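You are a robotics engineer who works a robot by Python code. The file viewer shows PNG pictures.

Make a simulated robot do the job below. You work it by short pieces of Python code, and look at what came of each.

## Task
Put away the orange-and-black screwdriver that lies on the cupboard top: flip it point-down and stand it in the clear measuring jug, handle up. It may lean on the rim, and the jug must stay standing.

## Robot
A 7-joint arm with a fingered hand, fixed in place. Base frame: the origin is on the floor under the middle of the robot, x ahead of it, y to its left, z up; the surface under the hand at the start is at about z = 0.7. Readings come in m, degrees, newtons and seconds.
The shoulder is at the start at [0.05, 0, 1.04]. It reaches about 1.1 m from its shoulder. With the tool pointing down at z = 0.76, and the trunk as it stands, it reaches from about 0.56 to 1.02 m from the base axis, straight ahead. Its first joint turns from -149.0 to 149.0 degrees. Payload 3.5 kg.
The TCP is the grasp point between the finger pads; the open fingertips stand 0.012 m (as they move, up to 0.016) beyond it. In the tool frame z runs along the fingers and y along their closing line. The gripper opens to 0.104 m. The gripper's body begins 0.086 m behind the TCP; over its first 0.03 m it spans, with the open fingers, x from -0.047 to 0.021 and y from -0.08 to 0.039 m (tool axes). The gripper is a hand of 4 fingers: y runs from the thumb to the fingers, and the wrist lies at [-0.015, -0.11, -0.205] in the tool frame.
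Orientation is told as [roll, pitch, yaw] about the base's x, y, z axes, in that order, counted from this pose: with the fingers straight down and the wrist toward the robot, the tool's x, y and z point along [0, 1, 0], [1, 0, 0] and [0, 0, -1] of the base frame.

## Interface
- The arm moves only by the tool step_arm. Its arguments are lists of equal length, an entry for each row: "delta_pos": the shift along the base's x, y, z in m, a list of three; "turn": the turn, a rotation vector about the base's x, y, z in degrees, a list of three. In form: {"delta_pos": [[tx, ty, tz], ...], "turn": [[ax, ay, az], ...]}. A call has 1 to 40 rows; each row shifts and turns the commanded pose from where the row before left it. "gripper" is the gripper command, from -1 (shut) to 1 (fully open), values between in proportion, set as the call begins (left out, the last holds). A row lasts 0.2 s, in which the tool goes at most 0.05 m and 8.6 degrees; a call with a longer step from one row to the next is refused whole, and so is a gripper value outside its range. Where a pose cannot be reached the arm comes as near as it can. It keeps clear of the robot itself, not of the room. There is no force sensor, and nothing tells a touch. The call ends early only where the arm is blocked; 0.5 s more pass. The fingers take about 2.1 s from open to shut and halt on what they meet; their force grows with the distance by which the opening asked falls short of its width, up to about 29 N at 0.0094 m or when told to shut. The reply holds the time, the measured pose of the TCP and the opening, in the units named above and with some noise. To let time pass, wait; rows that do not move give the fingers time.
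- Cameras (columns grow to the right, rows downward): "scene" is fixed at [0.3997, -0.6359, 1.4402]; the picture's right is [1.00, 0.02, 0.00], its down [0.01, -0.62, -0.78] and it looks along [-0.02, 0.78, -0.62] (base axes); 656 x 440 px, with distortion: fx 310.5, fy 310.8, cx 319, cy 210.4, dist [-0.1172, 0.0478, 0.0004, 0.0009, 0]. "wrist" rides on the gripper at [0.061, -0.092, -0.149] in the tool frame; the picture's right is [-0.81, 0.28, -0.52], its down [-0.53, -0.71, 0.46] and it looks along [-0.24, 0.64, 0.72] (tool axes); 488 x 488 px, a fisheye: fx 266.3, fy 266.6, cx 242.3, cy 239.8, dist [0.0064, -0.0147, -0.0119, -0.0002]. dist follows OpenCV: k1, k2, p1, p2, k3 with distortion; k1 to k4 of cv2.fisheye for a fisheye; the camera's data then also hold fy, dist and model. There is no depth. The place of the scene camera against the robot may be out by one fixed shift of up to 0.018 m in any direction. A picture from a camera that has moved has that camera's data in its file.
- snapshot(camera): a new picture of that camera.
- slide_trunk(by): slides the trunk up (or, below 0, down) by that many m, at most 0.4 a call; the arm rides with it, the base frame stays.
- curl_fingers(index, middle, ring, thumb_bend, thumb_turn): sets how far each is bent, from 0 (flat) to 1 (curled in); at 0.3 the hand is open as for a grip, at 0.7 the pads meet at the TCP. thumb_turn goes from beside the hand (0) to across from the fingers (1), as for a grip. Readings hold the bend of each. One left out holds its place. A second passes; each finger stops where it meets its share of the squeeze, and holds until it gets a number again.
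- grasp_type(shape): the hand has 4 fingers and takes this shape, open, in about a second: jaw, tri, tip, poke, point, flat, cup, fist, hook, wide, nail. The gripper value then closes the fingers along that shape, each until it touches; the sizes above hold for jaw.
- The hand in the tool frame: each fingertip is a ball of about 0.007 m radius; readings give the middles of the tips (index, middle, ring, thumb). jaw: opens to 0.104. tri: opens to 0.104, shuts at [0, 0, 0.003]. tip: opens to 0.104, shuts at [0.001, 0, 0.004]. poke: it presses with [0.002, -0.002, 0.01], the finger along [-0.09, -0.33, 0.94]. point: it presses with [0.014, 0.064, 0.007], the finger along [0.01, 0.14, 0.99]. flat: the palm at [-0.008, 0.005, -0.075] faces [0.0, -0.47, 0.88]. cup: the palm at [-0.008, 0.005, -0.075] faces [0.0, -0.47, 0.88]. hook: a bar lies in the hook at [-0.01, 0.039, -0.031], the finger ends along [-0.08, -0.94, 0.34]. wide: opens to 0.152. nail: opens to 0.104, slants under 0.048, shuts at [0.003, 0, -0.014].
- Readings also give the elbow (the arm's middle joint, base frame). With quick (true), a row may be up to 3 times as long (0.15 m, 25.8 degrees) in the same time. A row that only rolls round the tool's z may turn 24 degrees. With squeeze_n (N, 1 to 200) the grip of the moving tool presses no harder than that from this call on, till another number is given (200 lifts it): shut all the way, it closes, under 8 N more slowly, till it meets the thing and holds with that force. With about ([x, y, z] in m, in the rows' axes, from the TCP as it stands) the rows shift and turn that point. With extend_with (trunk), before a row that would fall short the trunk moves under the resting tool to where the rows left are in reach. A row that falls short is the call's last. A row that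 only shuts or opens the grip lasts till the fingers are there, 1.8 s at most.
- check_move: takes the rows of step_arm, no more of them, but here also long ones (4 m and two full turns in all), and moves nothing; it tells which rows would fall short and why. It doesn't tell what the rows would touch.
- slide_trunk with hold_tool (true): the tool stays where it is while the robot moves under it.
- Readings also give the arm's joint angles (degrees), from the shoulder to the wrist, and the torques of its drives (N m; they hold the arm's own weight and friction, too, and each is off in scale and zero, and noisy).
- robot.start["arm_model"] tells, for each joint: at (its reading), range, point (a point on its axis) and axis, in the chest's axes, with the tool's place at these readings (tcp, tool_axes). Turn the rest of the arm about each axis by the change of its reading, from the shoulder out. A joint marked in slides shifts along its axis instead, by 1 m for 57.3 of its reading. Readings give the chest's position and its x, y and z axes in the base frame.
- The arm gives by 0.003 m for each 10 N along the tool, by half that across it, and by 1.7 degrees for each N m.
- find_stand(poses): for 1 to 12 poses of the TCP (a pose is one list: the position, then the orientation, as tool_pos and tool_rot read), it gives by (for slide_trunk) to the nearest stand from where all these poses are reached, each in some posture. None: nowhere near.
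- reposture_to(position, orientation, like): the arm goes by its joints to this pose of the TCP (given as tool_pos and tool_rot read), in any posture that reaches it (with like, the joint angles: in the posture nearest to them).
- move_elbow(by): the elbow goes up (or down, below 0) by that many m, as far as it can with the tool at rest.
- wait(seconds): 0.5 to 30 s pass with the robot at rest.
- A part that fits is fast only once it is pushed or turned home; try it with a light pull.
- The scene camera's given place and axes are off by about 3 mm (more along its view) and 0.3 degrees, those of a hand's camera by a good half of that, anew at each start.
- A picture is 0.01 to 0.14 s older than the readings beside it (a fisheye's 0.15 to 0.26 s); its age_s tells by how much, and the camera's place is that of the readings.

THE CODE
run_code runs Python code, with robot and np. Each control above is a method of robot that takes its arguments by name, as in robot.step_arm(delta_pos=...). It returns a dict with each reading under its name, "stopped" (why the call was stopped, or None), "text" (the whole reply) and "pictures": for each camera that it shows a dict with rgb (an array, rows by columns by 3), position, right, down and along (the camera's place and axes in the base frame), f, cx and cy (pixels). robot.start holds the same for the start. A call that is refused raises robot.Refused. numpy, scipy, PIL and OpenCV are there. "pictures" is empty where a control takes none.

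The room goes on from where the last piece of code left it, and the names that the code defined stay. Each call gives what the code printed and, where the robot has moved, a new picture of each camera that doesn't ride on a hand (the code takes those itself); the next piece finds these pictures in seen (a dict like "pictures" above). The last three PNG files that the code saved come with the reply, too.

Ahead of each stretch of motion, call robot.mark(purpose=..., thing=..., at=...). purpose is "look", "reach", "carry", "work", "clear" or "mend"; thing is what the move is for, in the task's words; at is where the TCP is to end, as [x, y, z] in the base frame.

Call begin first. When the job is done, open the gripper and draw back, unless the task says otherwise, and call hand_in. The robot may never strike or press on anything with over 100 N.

Request:
begin()

```text
The code runs in /workdir/runs/start0.
time: 0.0
tool_pos: [0.6423, 0.1129, 1.205]
tool_rot: [0.0, 0.0, -0.1]
finger_gap: 0.1037
shape: jaw
bend: [0.3, 0.3, 0.3, 0.3, 0.97]
fingertips: [[0.0059, 0.0581, 0.0028], [-0.0114, 0.0582, 0.0038], [-0.0275, 0.0585, 0.0003], [0.0004, -0.0591, 0.0024]]
joint angles: [-11.4, 127.0, 5.3, 7.1, -6.8, -90.5, 9.1]
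joint torques: [-0.7, 13.03, 16.69, 20.21, -0.05, 0.46, -0.18]
elbow: [0.4536, 0.0795, 1.3532]
trunk travel left (down, up): [-0.525, 0.185]
chest position: [0.0001, 0.0011, 1.0395]
chest axes: [[1.0, 0.0, 0.0004], [0.0, 1.0, -0.0005], [-0.0004, 0.0005, 1.0]]
at 0 s; pictures: scene
```

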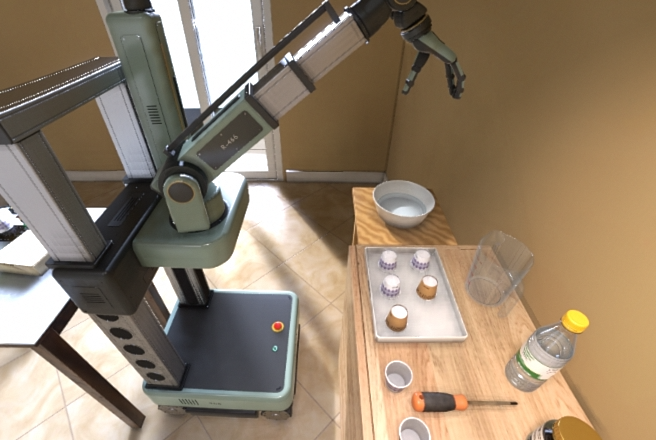

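```python
from PIL import Image
import cv2, json
print({k:v for k,v in robot.start.items() if k not in ('pictures','text')})
s=robot.snapshot(camera='scene'); w=robot.snapshot(camera='wrist')
print(s.keys())
P0=s['pictures']['scene']; W0=w['pictures']['wrist']
print({k:v for k,v in P0.items() if k!='rgb'})
print({k:v for k,v in W0.items() if k!='rgb'})
Image.fromarray(P0['rgb']).crop((330,170,656,440)).resize((1304,1080),Image.LANCZOS).save('s0.png')
Image.fromarray(W0['rgb']).resize((976,976),Image.LANCZOS).save('w0.png')
```

```text
{'stopped': None, 'time': 0.0, 'tool_pos': [0.6423, 0.1129, 1.205], 'tool_rot': [0.0, 0.0, -0.1], 'finger_gap': 0.1037, 'shape': 'jaw', 'bend': [0.3, 0.3, 0.3, 0.3, 0.97], 'fingertips': [[0.0059, 0.0581, 0.0028], [-0.0114, 0.0582, 0.0038], [-0.0275, 0.0585, 0.0003], [0.0004, -0.0591, 0.0024]], 'joint angles': [-11.4, 127.0, 5.3, 7.1, -6.8, -90.5, 9.1], 'joint torques': [-0.7, 13.03, 16.69, 20.21, -0.05, 0.46, -0.18], 'elbow': [0.4536, 0.0795, 1.3532], 'trunk travel left (down, up)': [-0.525, 0.185], 'chest position': [0.0001, 0.0011, 1.0395], 'chest axes': [[1.0, 0.0, 0.0004], [0.0, 1.0, -0.0005], [-0.0004, 0.0005, 1.0]], 'arm_model': {'at': [-11.41, 126.96, 5.25, 7.15, -6.83, -90.51, 9.09], 'range': [[-147.0, 147.0], [38.0, 138.0], [0.0, 14.0], [0.0, 14.0], [-164.0, 164.0], [-115.0, 115.0], [-172.0, 172.0]], 'point': [[0.0504, -0.0005, -0.1294], [0.0504, -0.0006, 0.0006], [0.3416, 0.0581, 0.224], [0.455, 0.0809, 0.311], [0.455, 0.0809, 0.311], [0.5334, 0.0967, 0.3711], [0.5725, 0.0967, 0.3192]], 'axis': [[-0.0004, 0.0005, -1.0], [0.1978, -0.9802, -0.0006], [0.7835, 0.1577, 0.601], [0.7835, 0.1577, 0.601], [0.7835, 0.1577, 0.601], [0.1263, -0.9875, 0.0945], [0.6014, 0.0005, -0.7989]], 'slides': [False, False, True, True, False, False, False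], 'tcp': [0.6437, 0.1118, 0.1658], 'tool_axes': [[-0.0001, 1.0, 0.0005], [1.0, 0.0001, -0.0005], [-0.0005, 0.0005, -1.0]]}}
dict_keys(['stopped', 'text', 'taken', 'pictures'])
{'position': array([ 0.3997, -0.6359,  1.4402]), 'right': array([0.9998, 0.0219, 0.    ]), 'down': array([ 0.0136, -0.6222, -0.7827]), 'along': array([-0.0171,  0.7825, -0.6224]), 'f': 310.5, 'cx': 319.0, 'cy': 210.4, 'fy': 310.8, 'dist': array([-0.1172,  0.0478,  0.0004,  0.0009,  0.    ]), 'model': 'radial', 'age_s': 0.034}
{'position': array([0.5499, 0.1737, 1.3552]), 'right': array([ 0.2751, -0.8112,  0.5162]), 'down': array([-0.7142, -0.5318, -0.4551]), 'along': array([ 0.6436, -0.2435, -0.7255]), 'f': 266.3, 'cx': 242.3, 'cy': 239.8, 'fy': 266.6, 'dist': array([ 0.0064, -0.0147, -0.0119, -0.0002]), 'model': 'fisheye', 'age_s': 0.17}
at 0 s; pictures: s0.png, w0.png
```

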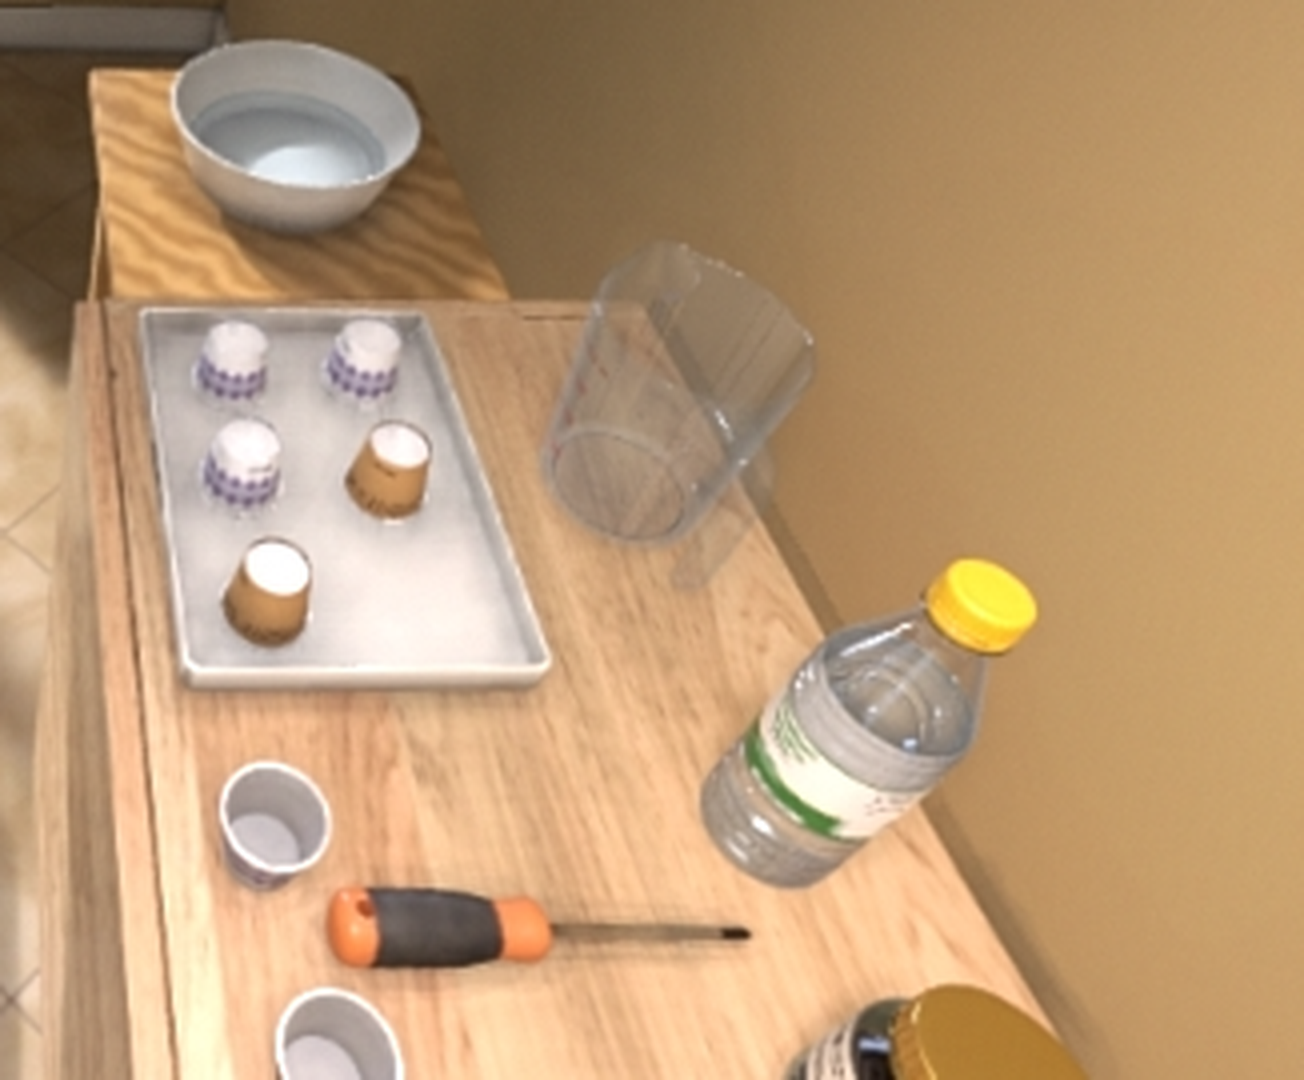

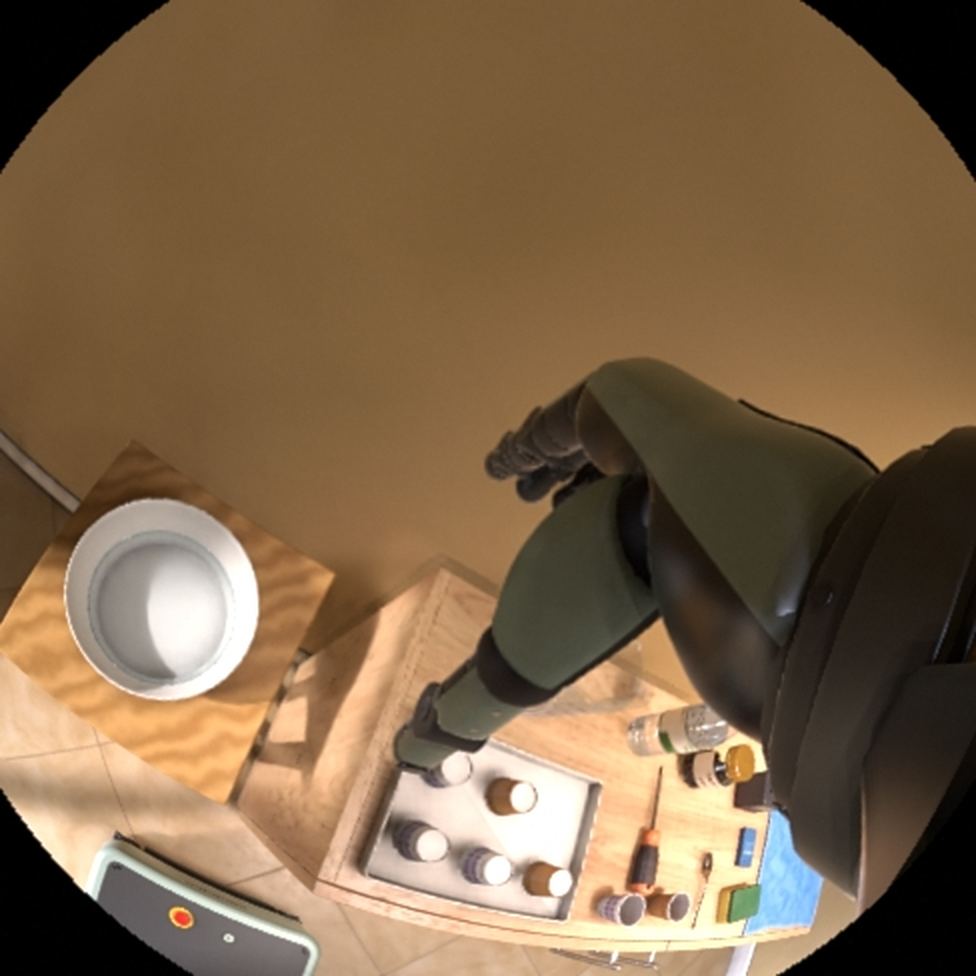

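```python
from scipy.spatial.transform import Rotation as Rot
def ray(P,u,v):
    K=np.array([[P['f'],0,P['cx']],[0,P['fy'],P['cy']],[0,0,1.]])
    p=np.array([[[u,v]]],float)
    if P['model']=='fisheye':
        x=(u-P['cx'])/P['f']; y=(v-P['cy'])/P['fy']; td=np.hypot(x,y); k=P['dist']; t=td
        for i in range(30):
            t=t-(t*(1+k[0]*t**2+k[1]*t**4+k[2]*t**6+k[3]*t**8)-td)/(1+3*k[0]*t**2+5*k[1]*t**4+7*k[2]*t**6+9*k[3]*t**8)
        d=np.array([np.sin(t)*x/td,np.sin(t)*y/td,np.cos(t)])
    else:
        q=cv2.undistortPointsIter(p,K,np.array(P['dist']),None,None,(3,100,1e-9))[0,0]; d=np.array([q[0],q[1],1])
    d=d[0]*P['right']+d[1]*P['down']+d[2]*P['along']
    return np.array(P['position']),d/np.linalg.norm(d)
def proj(P,X):
    X=np.atleast_2d(X)-P['position']
    c=np.stack([X@P['right'],X@P['down'],X@P['along']],1)
    k=P['dist']
    if P['model']=='fisheye':
        r=np.hypot(c[:,0],c[:,1]); t=np.arctan2(r,c[:,2]); td=t*(1+k[0]*t**2+k[1]*t**4+k[2]*t**6+k[3]*t**8)
        return np.stack([P['cx']+P['f']*td*c[:,0]/r,P['cy']+P['fy']*td*c[:,1]/r],1)
    K=np.array([[P['f'],0,P['cx']],[0,P['fy'],P['cy']],[0,0,1.]])
    return cv2.projectPoints(c,np.zeros(3),np.zeros(3),K,np.array(k))[0][:,0]
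def onz(P,u,v,z):
    o,d=ray(P,u,v); return o+d*(z-o[2])/d[2]
def tri(*obs):
    A=np.zeros((3,3));b=np.zeros(3);R=[]
    for P,u,v in obs:
        o,d=ray(P,u,v);M=np.eye(3)-np.outer(d,d);A+=M;b+=M@o;R.append((o,M))
    X=np.linalg.solve(A,b)
    return X.round(4),[round(float(np.linalg.norm(M@(X-o))),4) for o,M in R]
def crop(P,box,s,name,pts=None,grid=10):
    from PIL import ImageDraw
    im=Image.fromarray(P['rgb']).crop(box).resize(((box[2]-box[0])*s,(box[3]-box[1])*s),Image.BICUBIC)
    d=ImageDraw.Draw(im)
    if grid:
        for u in range(-(-box[0]//grid)*grid,box[2],grid):
            x=(u-box[0]+.5)*s; d.line([x,0,x,8],fill='cyan'); d.text((x+2,8),str(u),fill='cyan')
        for v in range(-(-box[1]//grid)*grid,box[3],grid):
            y=(v-box[1]+.5)*s; d.line([0,y,8,y],fill='cyan'); d.text((10,y-5),str(v),fill='cyan')
    if pts is not None:
        for u,v in pts:
            x=(u-box[0]+.5)*s;y=(v-box[1]+.5)*s; d.ellipse([x-2,y-2,x+2,y+2],fill='lime')
    im.save(name)
def avg(cam,n=6):
    L=[robot.snapshot(camera=cam)['pictures'][cam] for i in range(n)]
    P=dict(L[-1]); P['rgb']=np.mean([l['rgb'] for l in L],0).round().astype(np.uint8)
    for k in ('position','right','down','along'): P[k]=np.mean([l[k] for l in L],0)
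    return P
P0=avg('scene');W0=avg('wrist')
crop(W0,(240,300,420,488),6,'w0.png')
crop(P0,(450,215,560,335),9,'s1.png')
crop(P0,(370,300,610,440),5,'s0.png')
```

```text
at 0 s; pictures: w0.png, s1.png, s0.png
```

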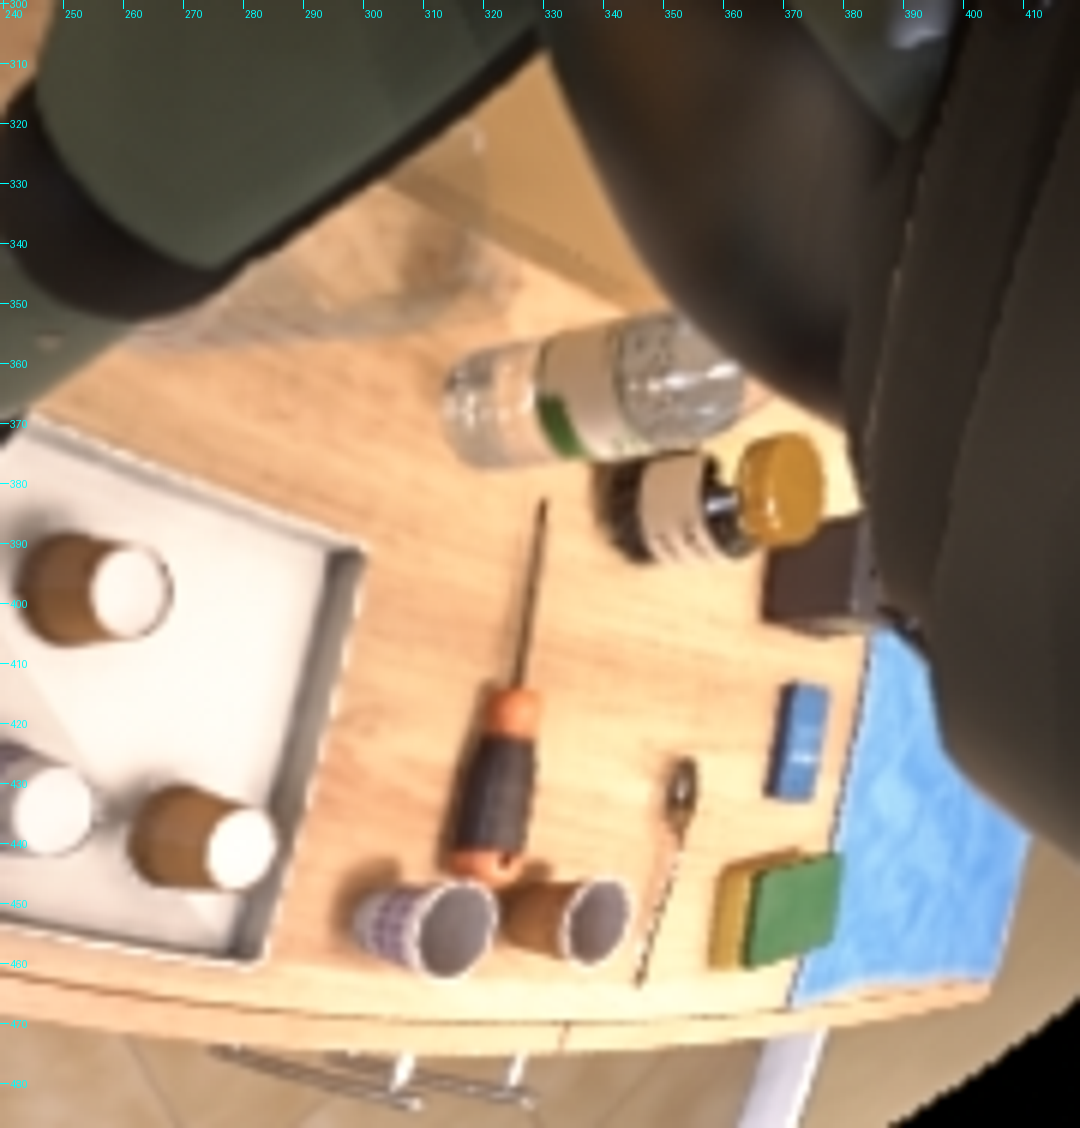

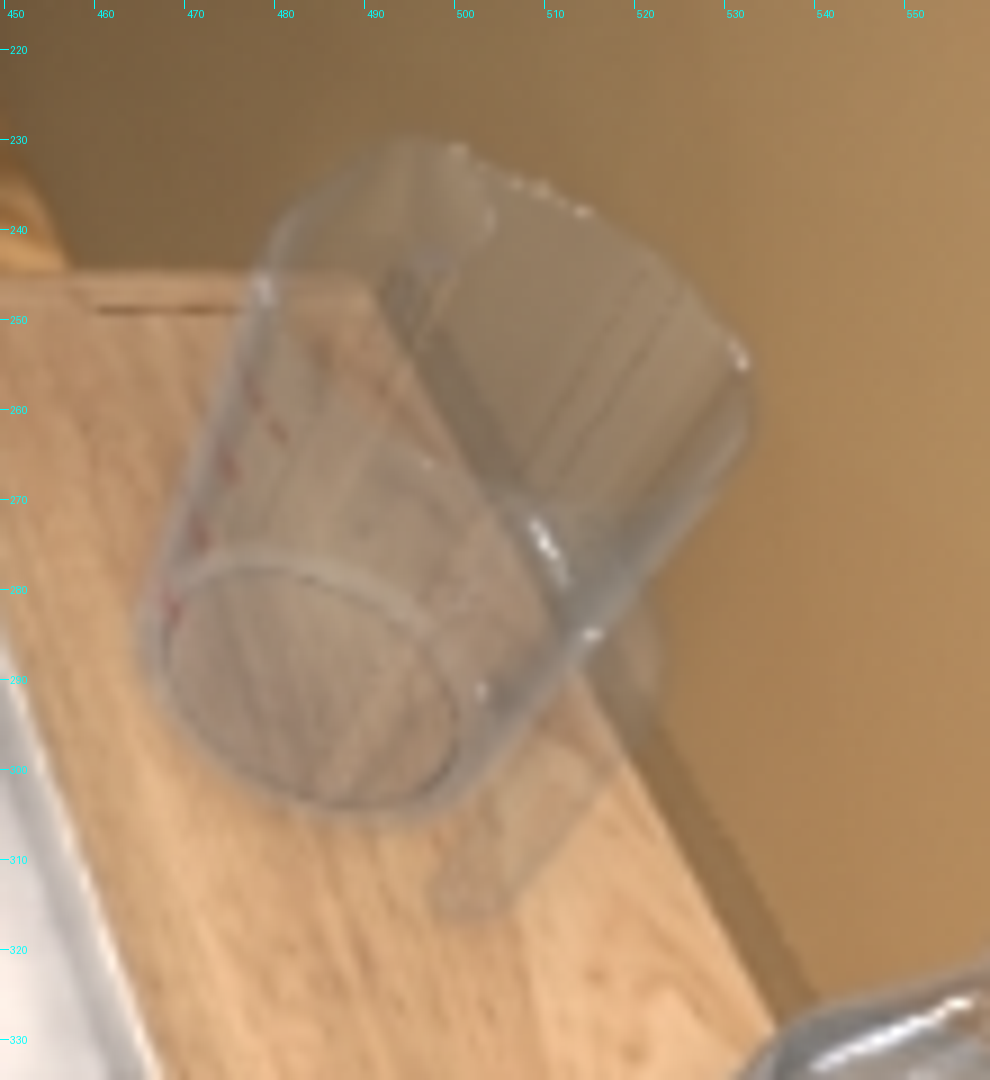

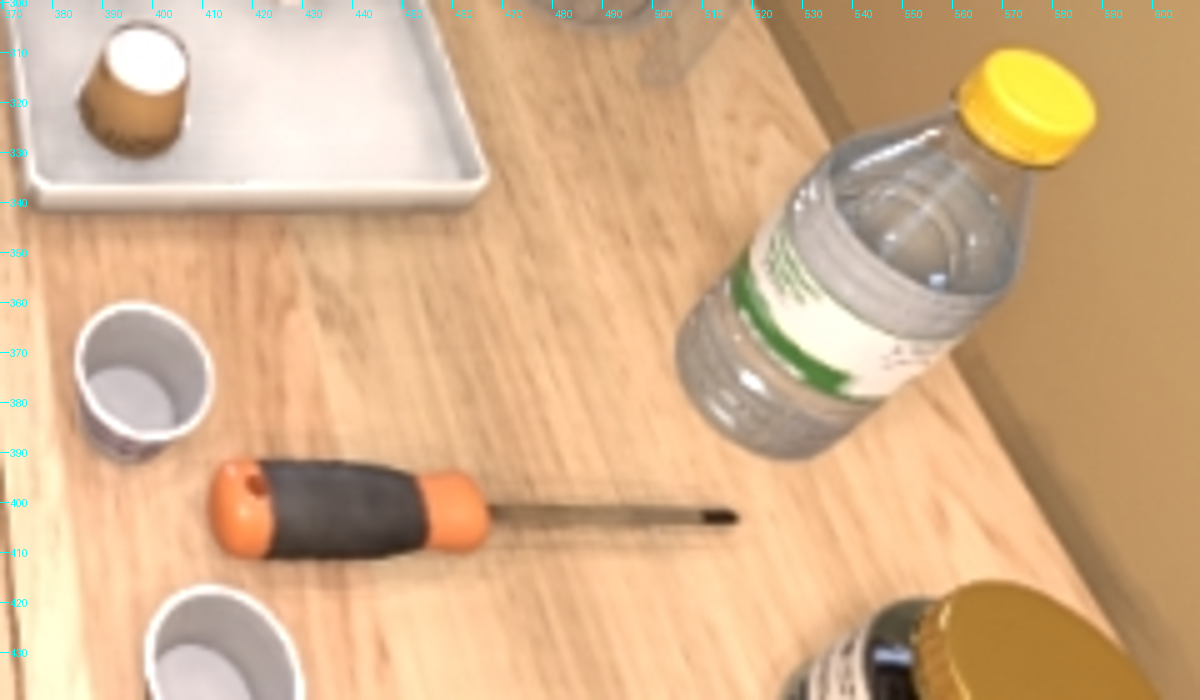

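```python
def cp(box,s,x,y): return (box[0]+x/s-.5,box[1]+y/s-.5)
bw=(240,300);bs=(370,300)
pairs={'tip':((740,517),(544,497)),'neck':((490,514),(519,690)),'hole':((257,485),(506,861)),'blk_start':((270,512),(490,850)),'blk_end':((428,513),(510,735)),
'cupA_rim':((144,372),(452,927)),'brown_top':((146,59),(241,848)),'trayFR':((487,183),(365,546)),'trayNR':((31,188),(261,963)),'cupB':((222,657),(596,920))}
for k,(a,b) in pairs.items(): print(k,tri((P0,*cp(bs,5,*a)),(W0,*cp(bw,6,*b))))
print('brown2',tri((P0,430.0,281.2),(W0,*cp(bw,6,131,592))))
print('corner far-left',tri((P0,490.5,245),(W0,221,281)))
```

```text
tip (array([ 0.7636, -0.4235,  0.8111]), [0.0072, 0.0072])
neck (array([ 0.6637, -0.4235,  0.818 ]), [0.0085, 0.0085])
hole (array([ 0.5748, -0.4187,  0.8362]), [0.0064, 0.0064])
blk_start (array([ 0.5809, -0.4229,  0.8215]), [0.0075, 0.0075])
blk_end (array([ 0.6404, -0.423 ,  0.8184]), [0.0083, 0.0083])
cupA_rim (array([ 0.5386, -0.3815,  0.847 ]), [0.0051, 0.0051])
brown_top (array([ 0.5602, -0.2479,  0.8537]), [0.005, 0.005])
trayFR (array([ 0.7038, -0.2953,  0.8292]), [0.006, 0.006])
trayNR (array([ 0.5094, -0.2955,  0.8288]), [0.0032, 0.0032])
cupB (array([ 0.5482, -0.4779,  0.8494]), [0.0058, 0.0058])
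brown2 (array([ 0.6481, -0.1662,  0.855 ]), [0.0061, 0.0061])
corner far-left (array([0.8863, 0.0028, 0.8096]), [0.0039, 0.0039])
at 0 s; pictures: none, as the robot has not moved
```

```python
R0=np.array([[0,1,0],[1,0,0],[0,0,-1.]]).T
def toolR(rot): return Rot.from_euler('xyz',rot,degrees=True).as_matrix()@R0
def toRot(R): return Rot.from_matrix(R@R0.T).as_euler('xyz',degrees=True)
st=robot.start
tips=np.array(st['tool_pos'])+np.array(st['fingertips'])@toolR(st['tool_rot']).T
print(tips,proj(P0,tips))
crop(P0,(380,10,490,110),10,'s0.png',proj(P0,tips))
crop(W0,(180,200,300,400),6,'w0.png',proj(W0,tips))
print(proj(W0,tips))
```

```text
[[0.70041021 0.11869859 1.2022    ]
 [0.70048001 0.10139844 1.2012    ]
 [0.70075191 0.08529794 1.2047    ]
 [0.58320079 0.11340315 1.2026    ]] [[448.91254945  96.07948207]
 [451.11975675  98.83765736]
 [453.78122748  99.66015777]
 [401.98217027  95.08621108]]
[[250.77066715 229.42913083]
 [266.45899531 240.9647525 ]
 [283.48515565 248.81437537]
 [207.93974647 368.98257774]]
at 0 s; pictures: s0.png, w0.png
```

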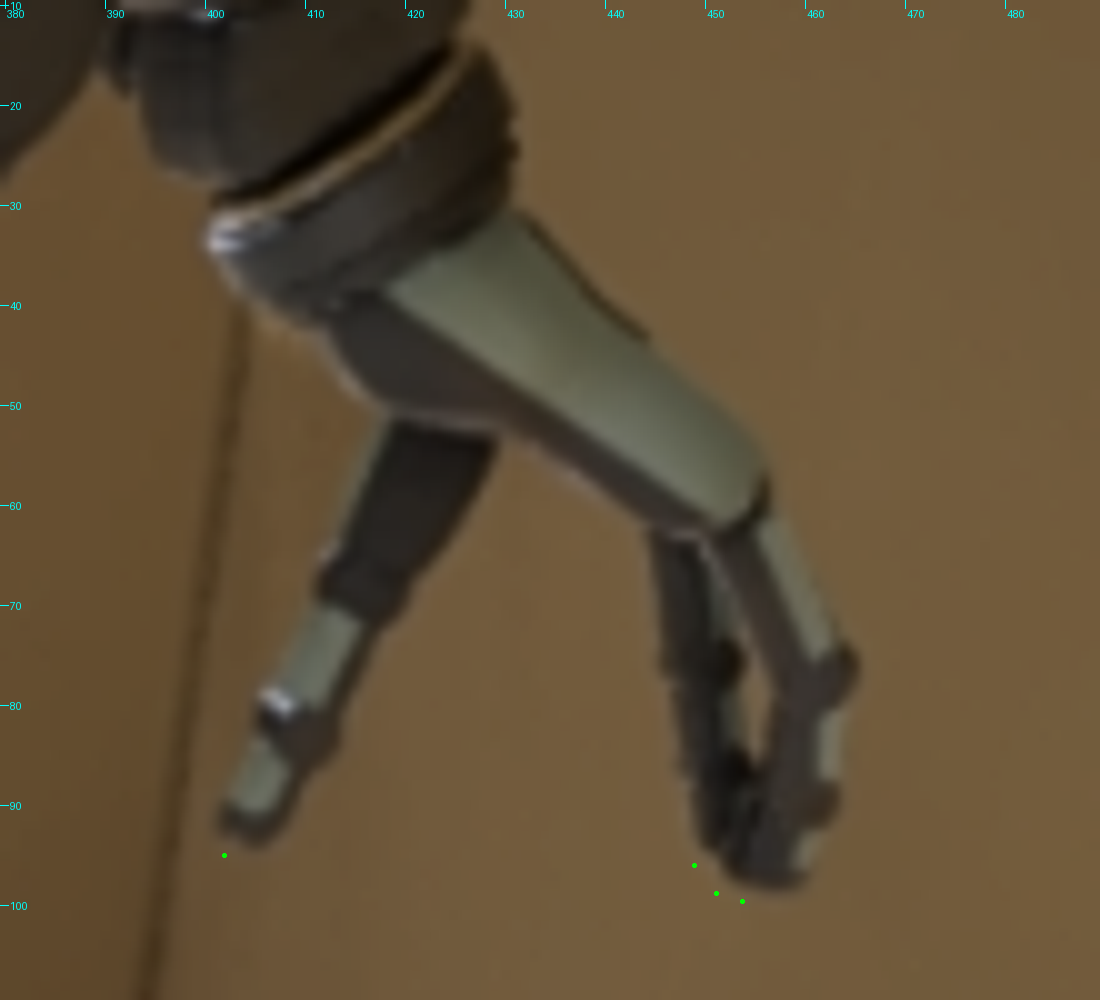

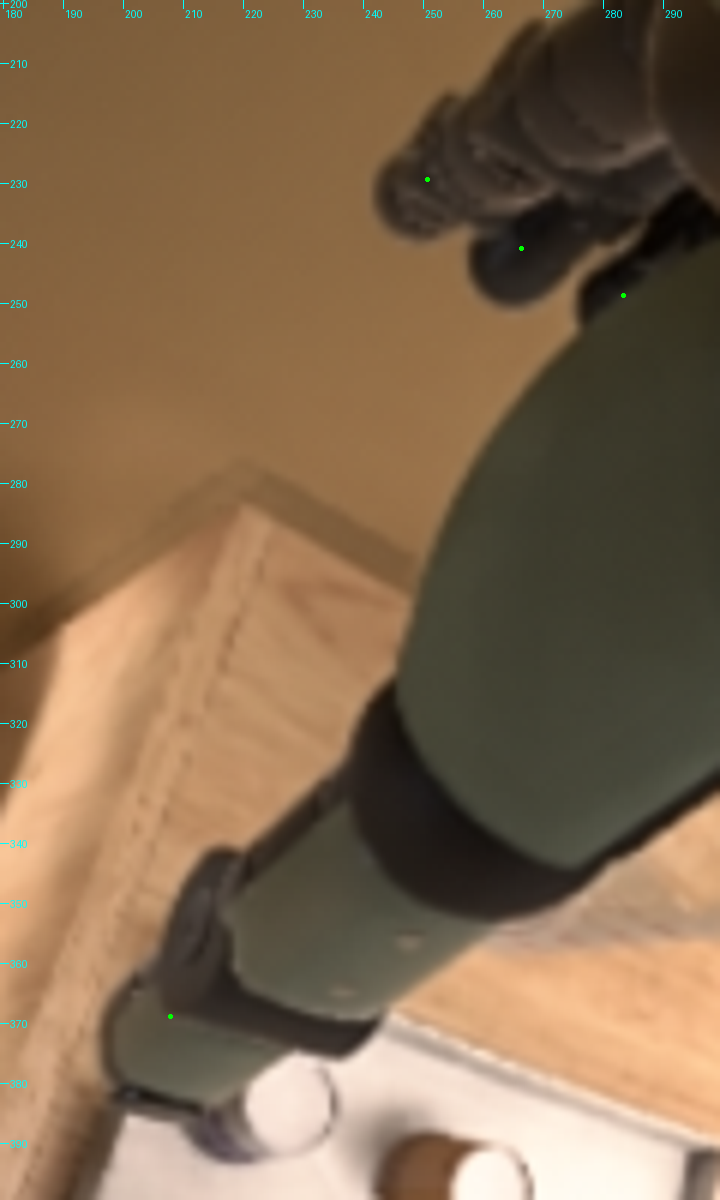

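```python
from scipy.optimize import least_squares
def adj(P,dp,dr):
    Q=dict(P); R=Rot.from_rotvec(np.radians(dr)).as_matrix()
    Q['position']=P['position']+dp
    for k in('right','down','along'):Q[k]=R@P[k]
    return Q
obs=[(cp(bs,5,*a),cp(bw,6,*b)) for k,(a,b) in pairs.items()]
names=list(pairs)+['brown2','corner']
obs+=[((430,281.2),cp(bw,6,131,592)),((490.5,245),(220.5,283.5))]
tipobs=[(3,(405.0,91.0)),(2,(456.8,95.3)),(0,(452,92))]
X0=np.array([tri((P0,*a),(W0,*b))[0] for a,b in obs])
def res(p):
    S=adj(P0,p[:3],p[3:6]);W=adj(W0,p[6:9],p[9:12]);X=p[12:].reshape(-1,3)
    r=[(proj(S,X)-np.array([o[0] for o in obs])).ravel()/.7,(proj(W,X)-np.array([o[1] for o in obs])).ravel()/.7]
    for i,uv in tipobs: r.append((proj(S,tips[i])[0]-uv)/1.)
    r+=[p[:3]/.01,p[3:6]/.2,p[6:9]/.0015,p[9:12]/.2]
    return np.concatenate(r)
f=least_squares(res,np.r_[np.zeros(12),X0.ravel()],loss='soft_l1')
print(f.x[:12].round(4),f.cost)
for n,x in zip(names,f.x[12:].reshape(-1,3)):print(n,x.round(4))
print(np.sqrt(np.diag(np.linalg.inv(f.jac.T@f.jac)))[:15].round(4))
S=adj(P0,f.x[:3],f.x[3:6]); sc=f.x[:6].copy()
```

```text
[-0.0064 -0.0002 -0.0106  0.0493  0.0855 -0.0858  0.0004 -0.      0.0005
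 -0.1104 -0.1014  0.1363] 5.2072297163045205
tip [ 0.7609 -0.4259  0.807 ]
neck [ 0.6619 -0.4264  0.8141]
hole [ 0.572  -0.422   0.8333]
blk_start [ 0.5787 -0.4261  0.8183]
blk_end [ 0.6386 -0.4259  0.8147]
cupA_rim [ 0.5353 -0.3853  0.8442]
brown_top [ 0.5572 -0.2521  0.8491]
trayFR [ 0.7011 -0.2983  0.8245]
trayNR [ 0.5056 -0.3     0.8257]
cupB [ 0.5449 -0.4809  0.8475]
brown2 [ 0.6457 -0.1697  0.8491]
corner [ 8.815e-01 -2.000e-04  8.030e-01]
[0.0038 0.0081 0.0039 0.1997 0.2057 0.1916 0.0015 0.0015 0.0016 0.2315
 0.1924 0.2105 0.0037 0.0059 0.0065]
at 0 s; pictures: none, as the robot has not moved
```

```python
ZT=0.802
b=(450,215)
basepts=[(140,630),(150,700),(200,760),(270,808),(350,828),(420,822),(465,790)]
for p in basepts: print(onz(S,*cp(b,9,*p),ZT+0.002).round(3))
inner=[(165,650),(185,590),(260,567),(350,590),(420,635),(460,710),(440,785),(350,808),(260,785),(190,725)]
I=np.array([onz(S,*cp(b,9,*p),ZT+0.004) for p in inner])
def circ(I):
    f=least_squares(lambda c:np.hypot(I[:,0]-c[0],I[:,1]-c[1])-c[2],[*I[:,:2].mean(0),.04]); return f.x.round(4),np.abs(f.fun).max().round(4)
print(circ(I))
print(circ(np.array([onz(S,*cp(b,9,*p),ZT+0.002) for p in basepts])))
rim=[(545,190),(585,212),(660,255),(738,352),(755,410),(735,470),(545,530),(430,463),(275,290),(290,215)]
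for z in (0.91,0.92,0.93,0.94,0.95,0.96):
    print(z,circ(np.array([onz(S,*cp(b,9,*p),z) for p in rim if p not in [(545,530),(430,463)]])))
for n,p,z in [('butt',(208,508),.82),('hA',(290,460),.82),('hB',(290,560),.82),('nA',(450,472),.815),('nB',(450,552),.815),('cap',(1030,85),1.0),('cap',(1030,85),.98),('bottle',(770,380),.805)]:
    print(n,onz(S,*cp(bs,5,*p),z).round(4))
print('cap',tri((S,*cp(bs,5,1030,88)),(W0,370,361)))
print('jarlid',tri((S,575,435),(W0,*cp(bw,6,785,487))))
P=dict(P0); im=P0['rgb'].astype(float); 
g=im[215:335,450:560]; g=(g-cv2.GaussianBlur(g,(0,0),5))*5+128
Q=dict(P0);Q['rgb']=P0['rgb'].copy();Q['rgb'][215:335,450:560]=g.clip(0,255)
crop(Q,(450,215,560,335),9,'s1.png')
```

```text
[ 0.754 -0.144  0.804]
[ 0.749 -0.169  0.804]
[ 0.756 -0.189  0.804]
[ 0.77  -0.204  0.804]
[ 0.79  -0.211  0.804]
[ 0.81  -0.209  0.804]
[ 0.827 -0.199  0.804]
(array([ 0.796 , -0.1652,  0.0414]), np.float64(0.0016))
(array([ 0.7957, -0.1651,  0.0464]), np.float64(0.0005))
0.91 (array([ 0.8296, -0.1278,  0.0617]), np.float64(0.0015))
0.92 (array([ 0.8212, -0.1376,  0.0605]), np.float64(0.0015))
0.93 (array([ 0.8128, -0.1473,  0.0593]), np.float64(0.0015))
0.94 (array([ 0.8044, -0.1571,  0.0581]), np.float64(0.0014))
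0.95 (array([ 0.796 , -0.1669,  0.0569]), np.float64(0.0014))
0.96 (array([ 0.7876, -0.1767,  0.0557]), np.float64(0.0014))
butt [ 0.5563 -0.4252  0.82  ]
hA [ 0.5905 -0.4084  0.82  ]
hB [ 0.5825 -0.443   0.82  ]
nA [ 0.652  -0.4116  0.815 ]
nB [ 0.6434 -0.4393  0.815 ]
cap [ 0.8047 -0.3646  1.    ]
cap [ 0.8238 -0.352   0.98  ]
bottle [ 0.7981 -0.375   0.805 ]
cap (array([ 0.7885, -0.3667,  0.9949]), [0.0149, 0.0149])
jarlid (array([ 0.7691, -0.499 ,  0.9012]), [0.0003, 0.0003])
at 0 s; pictures: s1.png
```

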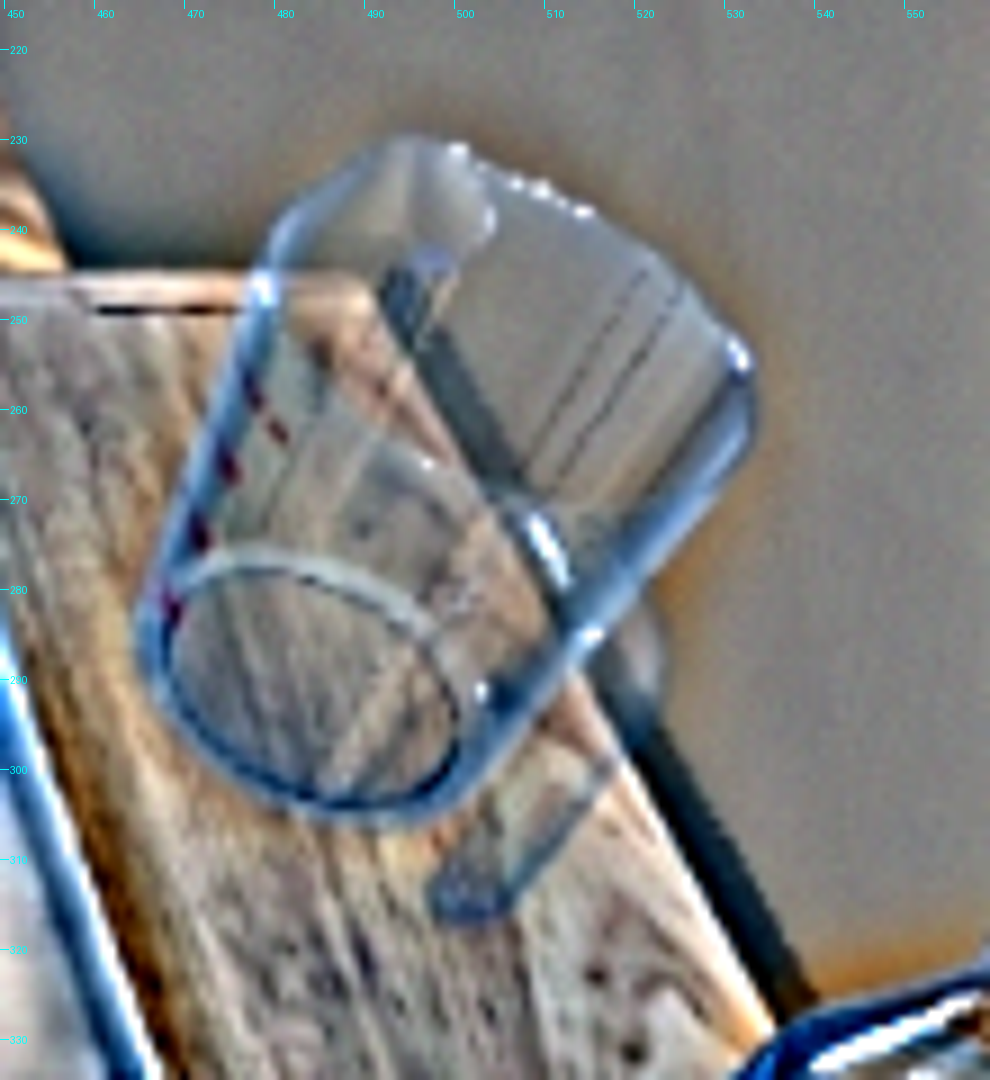

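```python
cA=[(78,360),(100,315),(140,303),(185,325),(211,378),(195,425),(155,441),(105,420)]
cB=[(147,650),(165,605),(210,587),(255,602),(290,645),(301,685)]
for z in (0.845,0.85):
    print('A',circ(np.array([onz(S,*cp(bs,5,*p),z) for p in cA])),'B',circ(np.array([onz(S,*cp(bs,5,*p),z) for p in cB])))
Rt=toolR(st['tool_rot']);tp=np.array(st['tool_pos'])
def ontool(u,v,xt):
    o,d=ray(S,u,v);o=Rt.T@(o-tp);d=Rt.T@d
    return (o+d*(xt-o[0])/d[0]).round(3)
bh=(380,10)
for n,p,xt in [('ringtip',(765,858),-.028),('ringDIP',(800,800),-.029),('ringPIP',(815,675),-.031),('ringMCP',(735,510),-.035),('midDIP',(725,765),-.011),('midPIP',(705,660),-.011),('midMCP',(680,530),-.012),('thtip',(250,815),0),('thIP',(298,725),0),('thMP',(360,580),0),('thbase',(440,430),0)]:
    print(n,ontool(*cp(bh,10,*p),xt))
def Ry(a): return Rot.from_euler('y',a,degrees=True).as_matrix()
def Rz(a): return Rot.from_euler('z',a,degrees=True).as_matrix()
def Rx(a): return Rot.from_euler('x',a,degrees=True).as_matrix()
Rg=Ry(-10)@toolR([0,0,-90]); print(Rg.round(2),toRot(Rg))
pg=np.array([.605,-.426,.822])
def rows(p0,Ra,p1,Rb,n=1):
    return [((np.array(p1)-p0)/n).tolist()]*n,[(Rot.from_matrix(Rb@Ra.T).as_rotvec(degrees=True)/n).tolist()]*n
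d=[];t=[]
way=[(tp,Rt),(pg+[0,0,.12],Rg),(pg,Rg),(pg+[0,0,.15],Rg)]
Rp=Rz(70)@Ry(90)@Rg
Rp=Rz(110)@Ry(90)@Rg
print(Rp.round(2),toRot(Rp))
way+=[([.796,-.166,1.14],Rp),([.796,-.166,.97],Rp)]
for (a,A),(b_,B) in zip(way,way[1:]):
    x,y=rows(np.array(a),A,b_,B,2);d+=x;t+=y
r=robot.check_move(delta_pos=d,turn=t);print(r['text'])
```

```text
A (array([ 0.5351, -0.385 ,  0.0253]), np.float64(0.0008)) B (array([ 0.545 , -0.484 ,  0.0249]), np.float64(0.0001))
A (array([ 0.5339, -0.3871,  0.025 ]), np.float64(0.0008)) B (array([ 0.5437, -0.4853,  0.0247]), np.float64(0.0001))
ringtip [-0.028  0.056  0.   ]
ringDIP [-0.029  0.06  -0.014]
ringPIP [-0.031  0.056 -0.042]
ringMCP [-0.035  0.027 -0.078]
midDIP [-0.011  0.048 -0.016]
midPIP [-0.011  0.037 -0.04 ]
midMCP [-0.012  0.025 -0.068]
thtip [ 0.    -0.06   0.003]
thIP [ 0.    -0.052 -0.019]
thMP [ 0.    -0.043 -0.052]
thbase [ 0.    -0.03  -0.085]
[[ 0.98  0.    0.17]
 [ 0.   -1.    0.  ]
 [ 0.17  0.   -0.98]] [ 10.   0. -90.]
[[-0.06  0.94  0.34]
 [ 0.16  0.34 -0.93]
 [-0.98 -0.   -0.17]] [-8.00000000e+01  1.27222187e-14  2.00000000e+01]
every row is in reach
fingertips at the last pose, as now bent (base frame): [[0.852, -0.148, 0.964], [0.854, -0.152, 0.98], [0.854, -0.151, 0.998], [0.742, -0.188, 0.97]]
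at 0 s; pictures: scene
```

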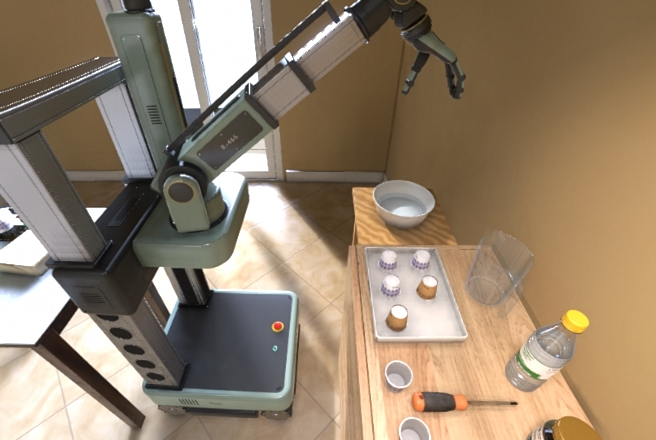

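```python
from scipy.spatial.transform import Slerp
def bez(C,t):
    C=[np.array(c,float) for c in C]
    while len(C)>1: C=[(1-t)*a+t*b for a,b in zip(C,C[1:])]
    return C[0]
def mkrows(fun,vmax=.042,wmax=7.,ramp=.25,nmin=2):
    ts=np.linspace(0,1,401);Ps=[fun(t) for t in ts]
    c=[0]
    for (a,A),(b,B) in zip(Ps,Ps[1:]):
        c.append(c[-1]+max(np.linalg.norm(b-a)/vmax,np.degrees(Rot.from_matrix(B@A.T).magnitude())/wmax,1e-9))
    c=np.array(c);n=max(nmin,int(np.ceil(c[-1]/(1-ramp))))
    m=(np.arange(n)+.5)/n;v=np.minimum(1,np.minimum(m,1-m)/ramp);u=np.r_[0,np.cumsum(v)]/v.sum()
    Q=[fun(t) for t in np.interp(u*c[-1],c,ts)]
    d=[(b[0]-a[0]).tolist() for a,b in zip(Q,Q[1:])]
    t=[Rot.from_matrix(b[1]@a[1].T).as_rotvec(degrees=True).tolist() for a,b in zip(Q,Q[1:])]
    return d,t,Q
def slerp(A,B,t): return Rot.from_rotvec(Rot.from_matrix(B@A.T).as_rotvec()*t).as_matrix()@A
def sm(t,a=0,b=1):
    t=np.clip((t-a)/(b-a),0,1);return t*t*(3-2*t)
def show(r): print({k:r.get(k) for k in('stopped','time','tool_pos','tool_rot','finger_gap','bend','fingertips','joint angles','joint torques','chest position')})
hover=np.array([.617,-.426,.905])
fun=lambda t:(bez([tp,[.617,-.426,1.13],hover],t),slerp(Rt,Rg,min(1,t/.85)))
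d,t,Q=mkrows(fun);print(len(d))
c=robot.check_move(delta_pos=d,turn=t);print(c['text'])
if 'every row is in reach' in c['text']:
    robot.mark(purpose='reach',thing='orange-and-black screwdriver',at=[.617,-.426,.821])
    r=robot.step_arm(delta_pos=d,turn=t,gripper=0.12);show(r)
    cur=(hover.copy(),Rg.copy())
    W1=avg('wrist',4);S1=adj(avg('scene',4),sc[:3],sc[3:6])
    pts=np.array([[.7609,-.4259,.807],[.6619,-.4264,.8141],[.572,-.422,.8333],[.545,-.484,.846],[.535,-.385,.845]])
    crop(W1,(0,0,488,488),2,'w1.png',proj(W1,pts),grid=50)
```

```text
23
every row is in reach
fingertips at the last pose, as now bent (base frame): [[0.624, -0.484, 0.903], [0.608, -0.485, 0.9], [0.59, -0.485, 0.901], [0.618, -0.367, 0.903]]
{'stopped': None, 'time': 5.1, 'tool_pos': [0.6175, -0.4277, 0.9046], 'tool_rot': [10.2, 0.0, -89.8], 'finger_gap': 0.0582, 'bend': [0.47, 0.48, 0.47, 0.48, 1.0], 'fingertips': [[0.0059, 0.0362, 0.0041], [-0.0107, 0.0359, 0.0038], [-0.0269, 0.0374, 0.0006], [0.0, -0.0368, 0.003]], 'joint angles': [31.5, 96.1, 5.2, 6.8, -27.8, -69.6, 65.3], 'joint torques': [-0.48, 15.19, 2.03, 3.12, -0.36, 0.41, -0.18], 'chest position': [-0.0008, -0.0004, 1.04]}
at 5 s; pictures: scene, w1.png
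```

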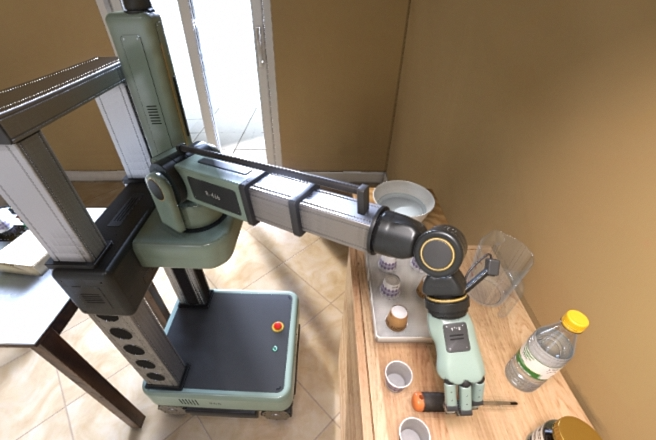

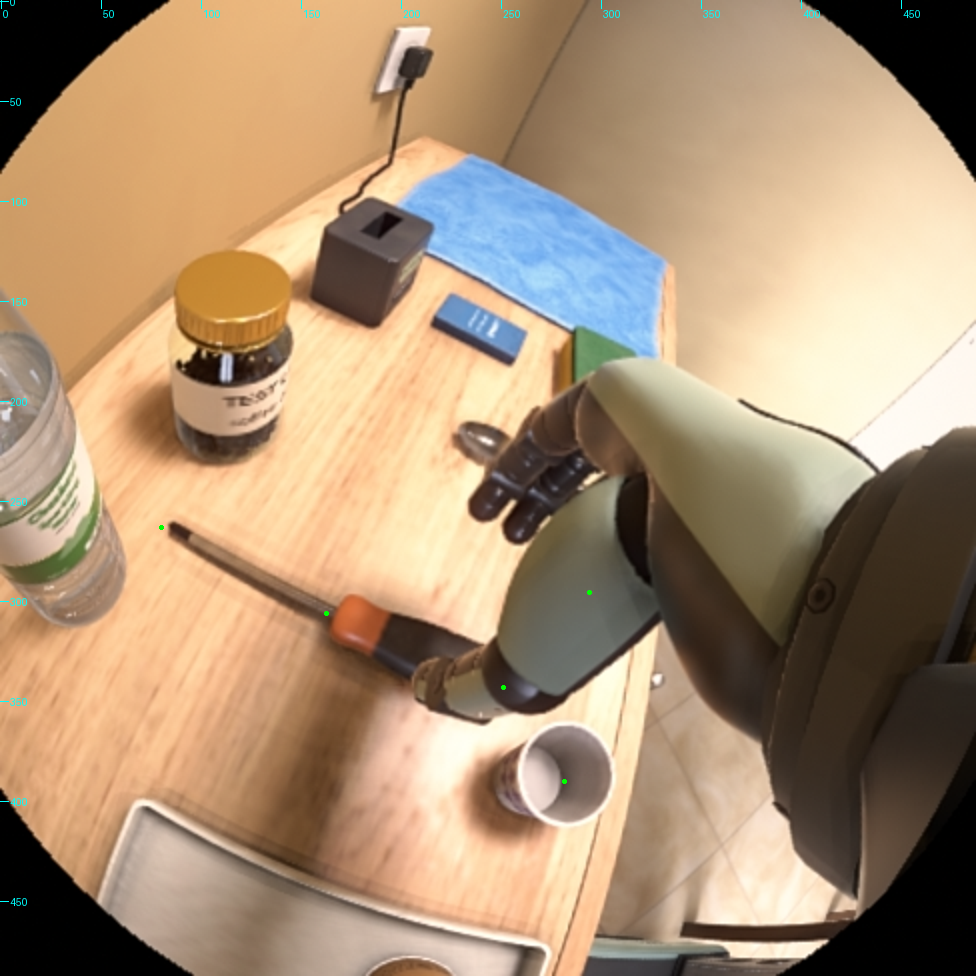

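```python
crop(W1,(70,240,320,430),4,'w1.png',proj(W1,pts))
r1=r
tips1=np.array(r['tool_pos'])+np.array(r['fingertips'])@toolR(r['tool_rot']).T
crop(S1,(390,340,530,440),8,'s1.png',proj(S1,tips1))
crop(W1,(0,380,300,488),4,'w2.png')
```

```text
at 5 s; pictures: w1.png, s1.png, w2.png
```

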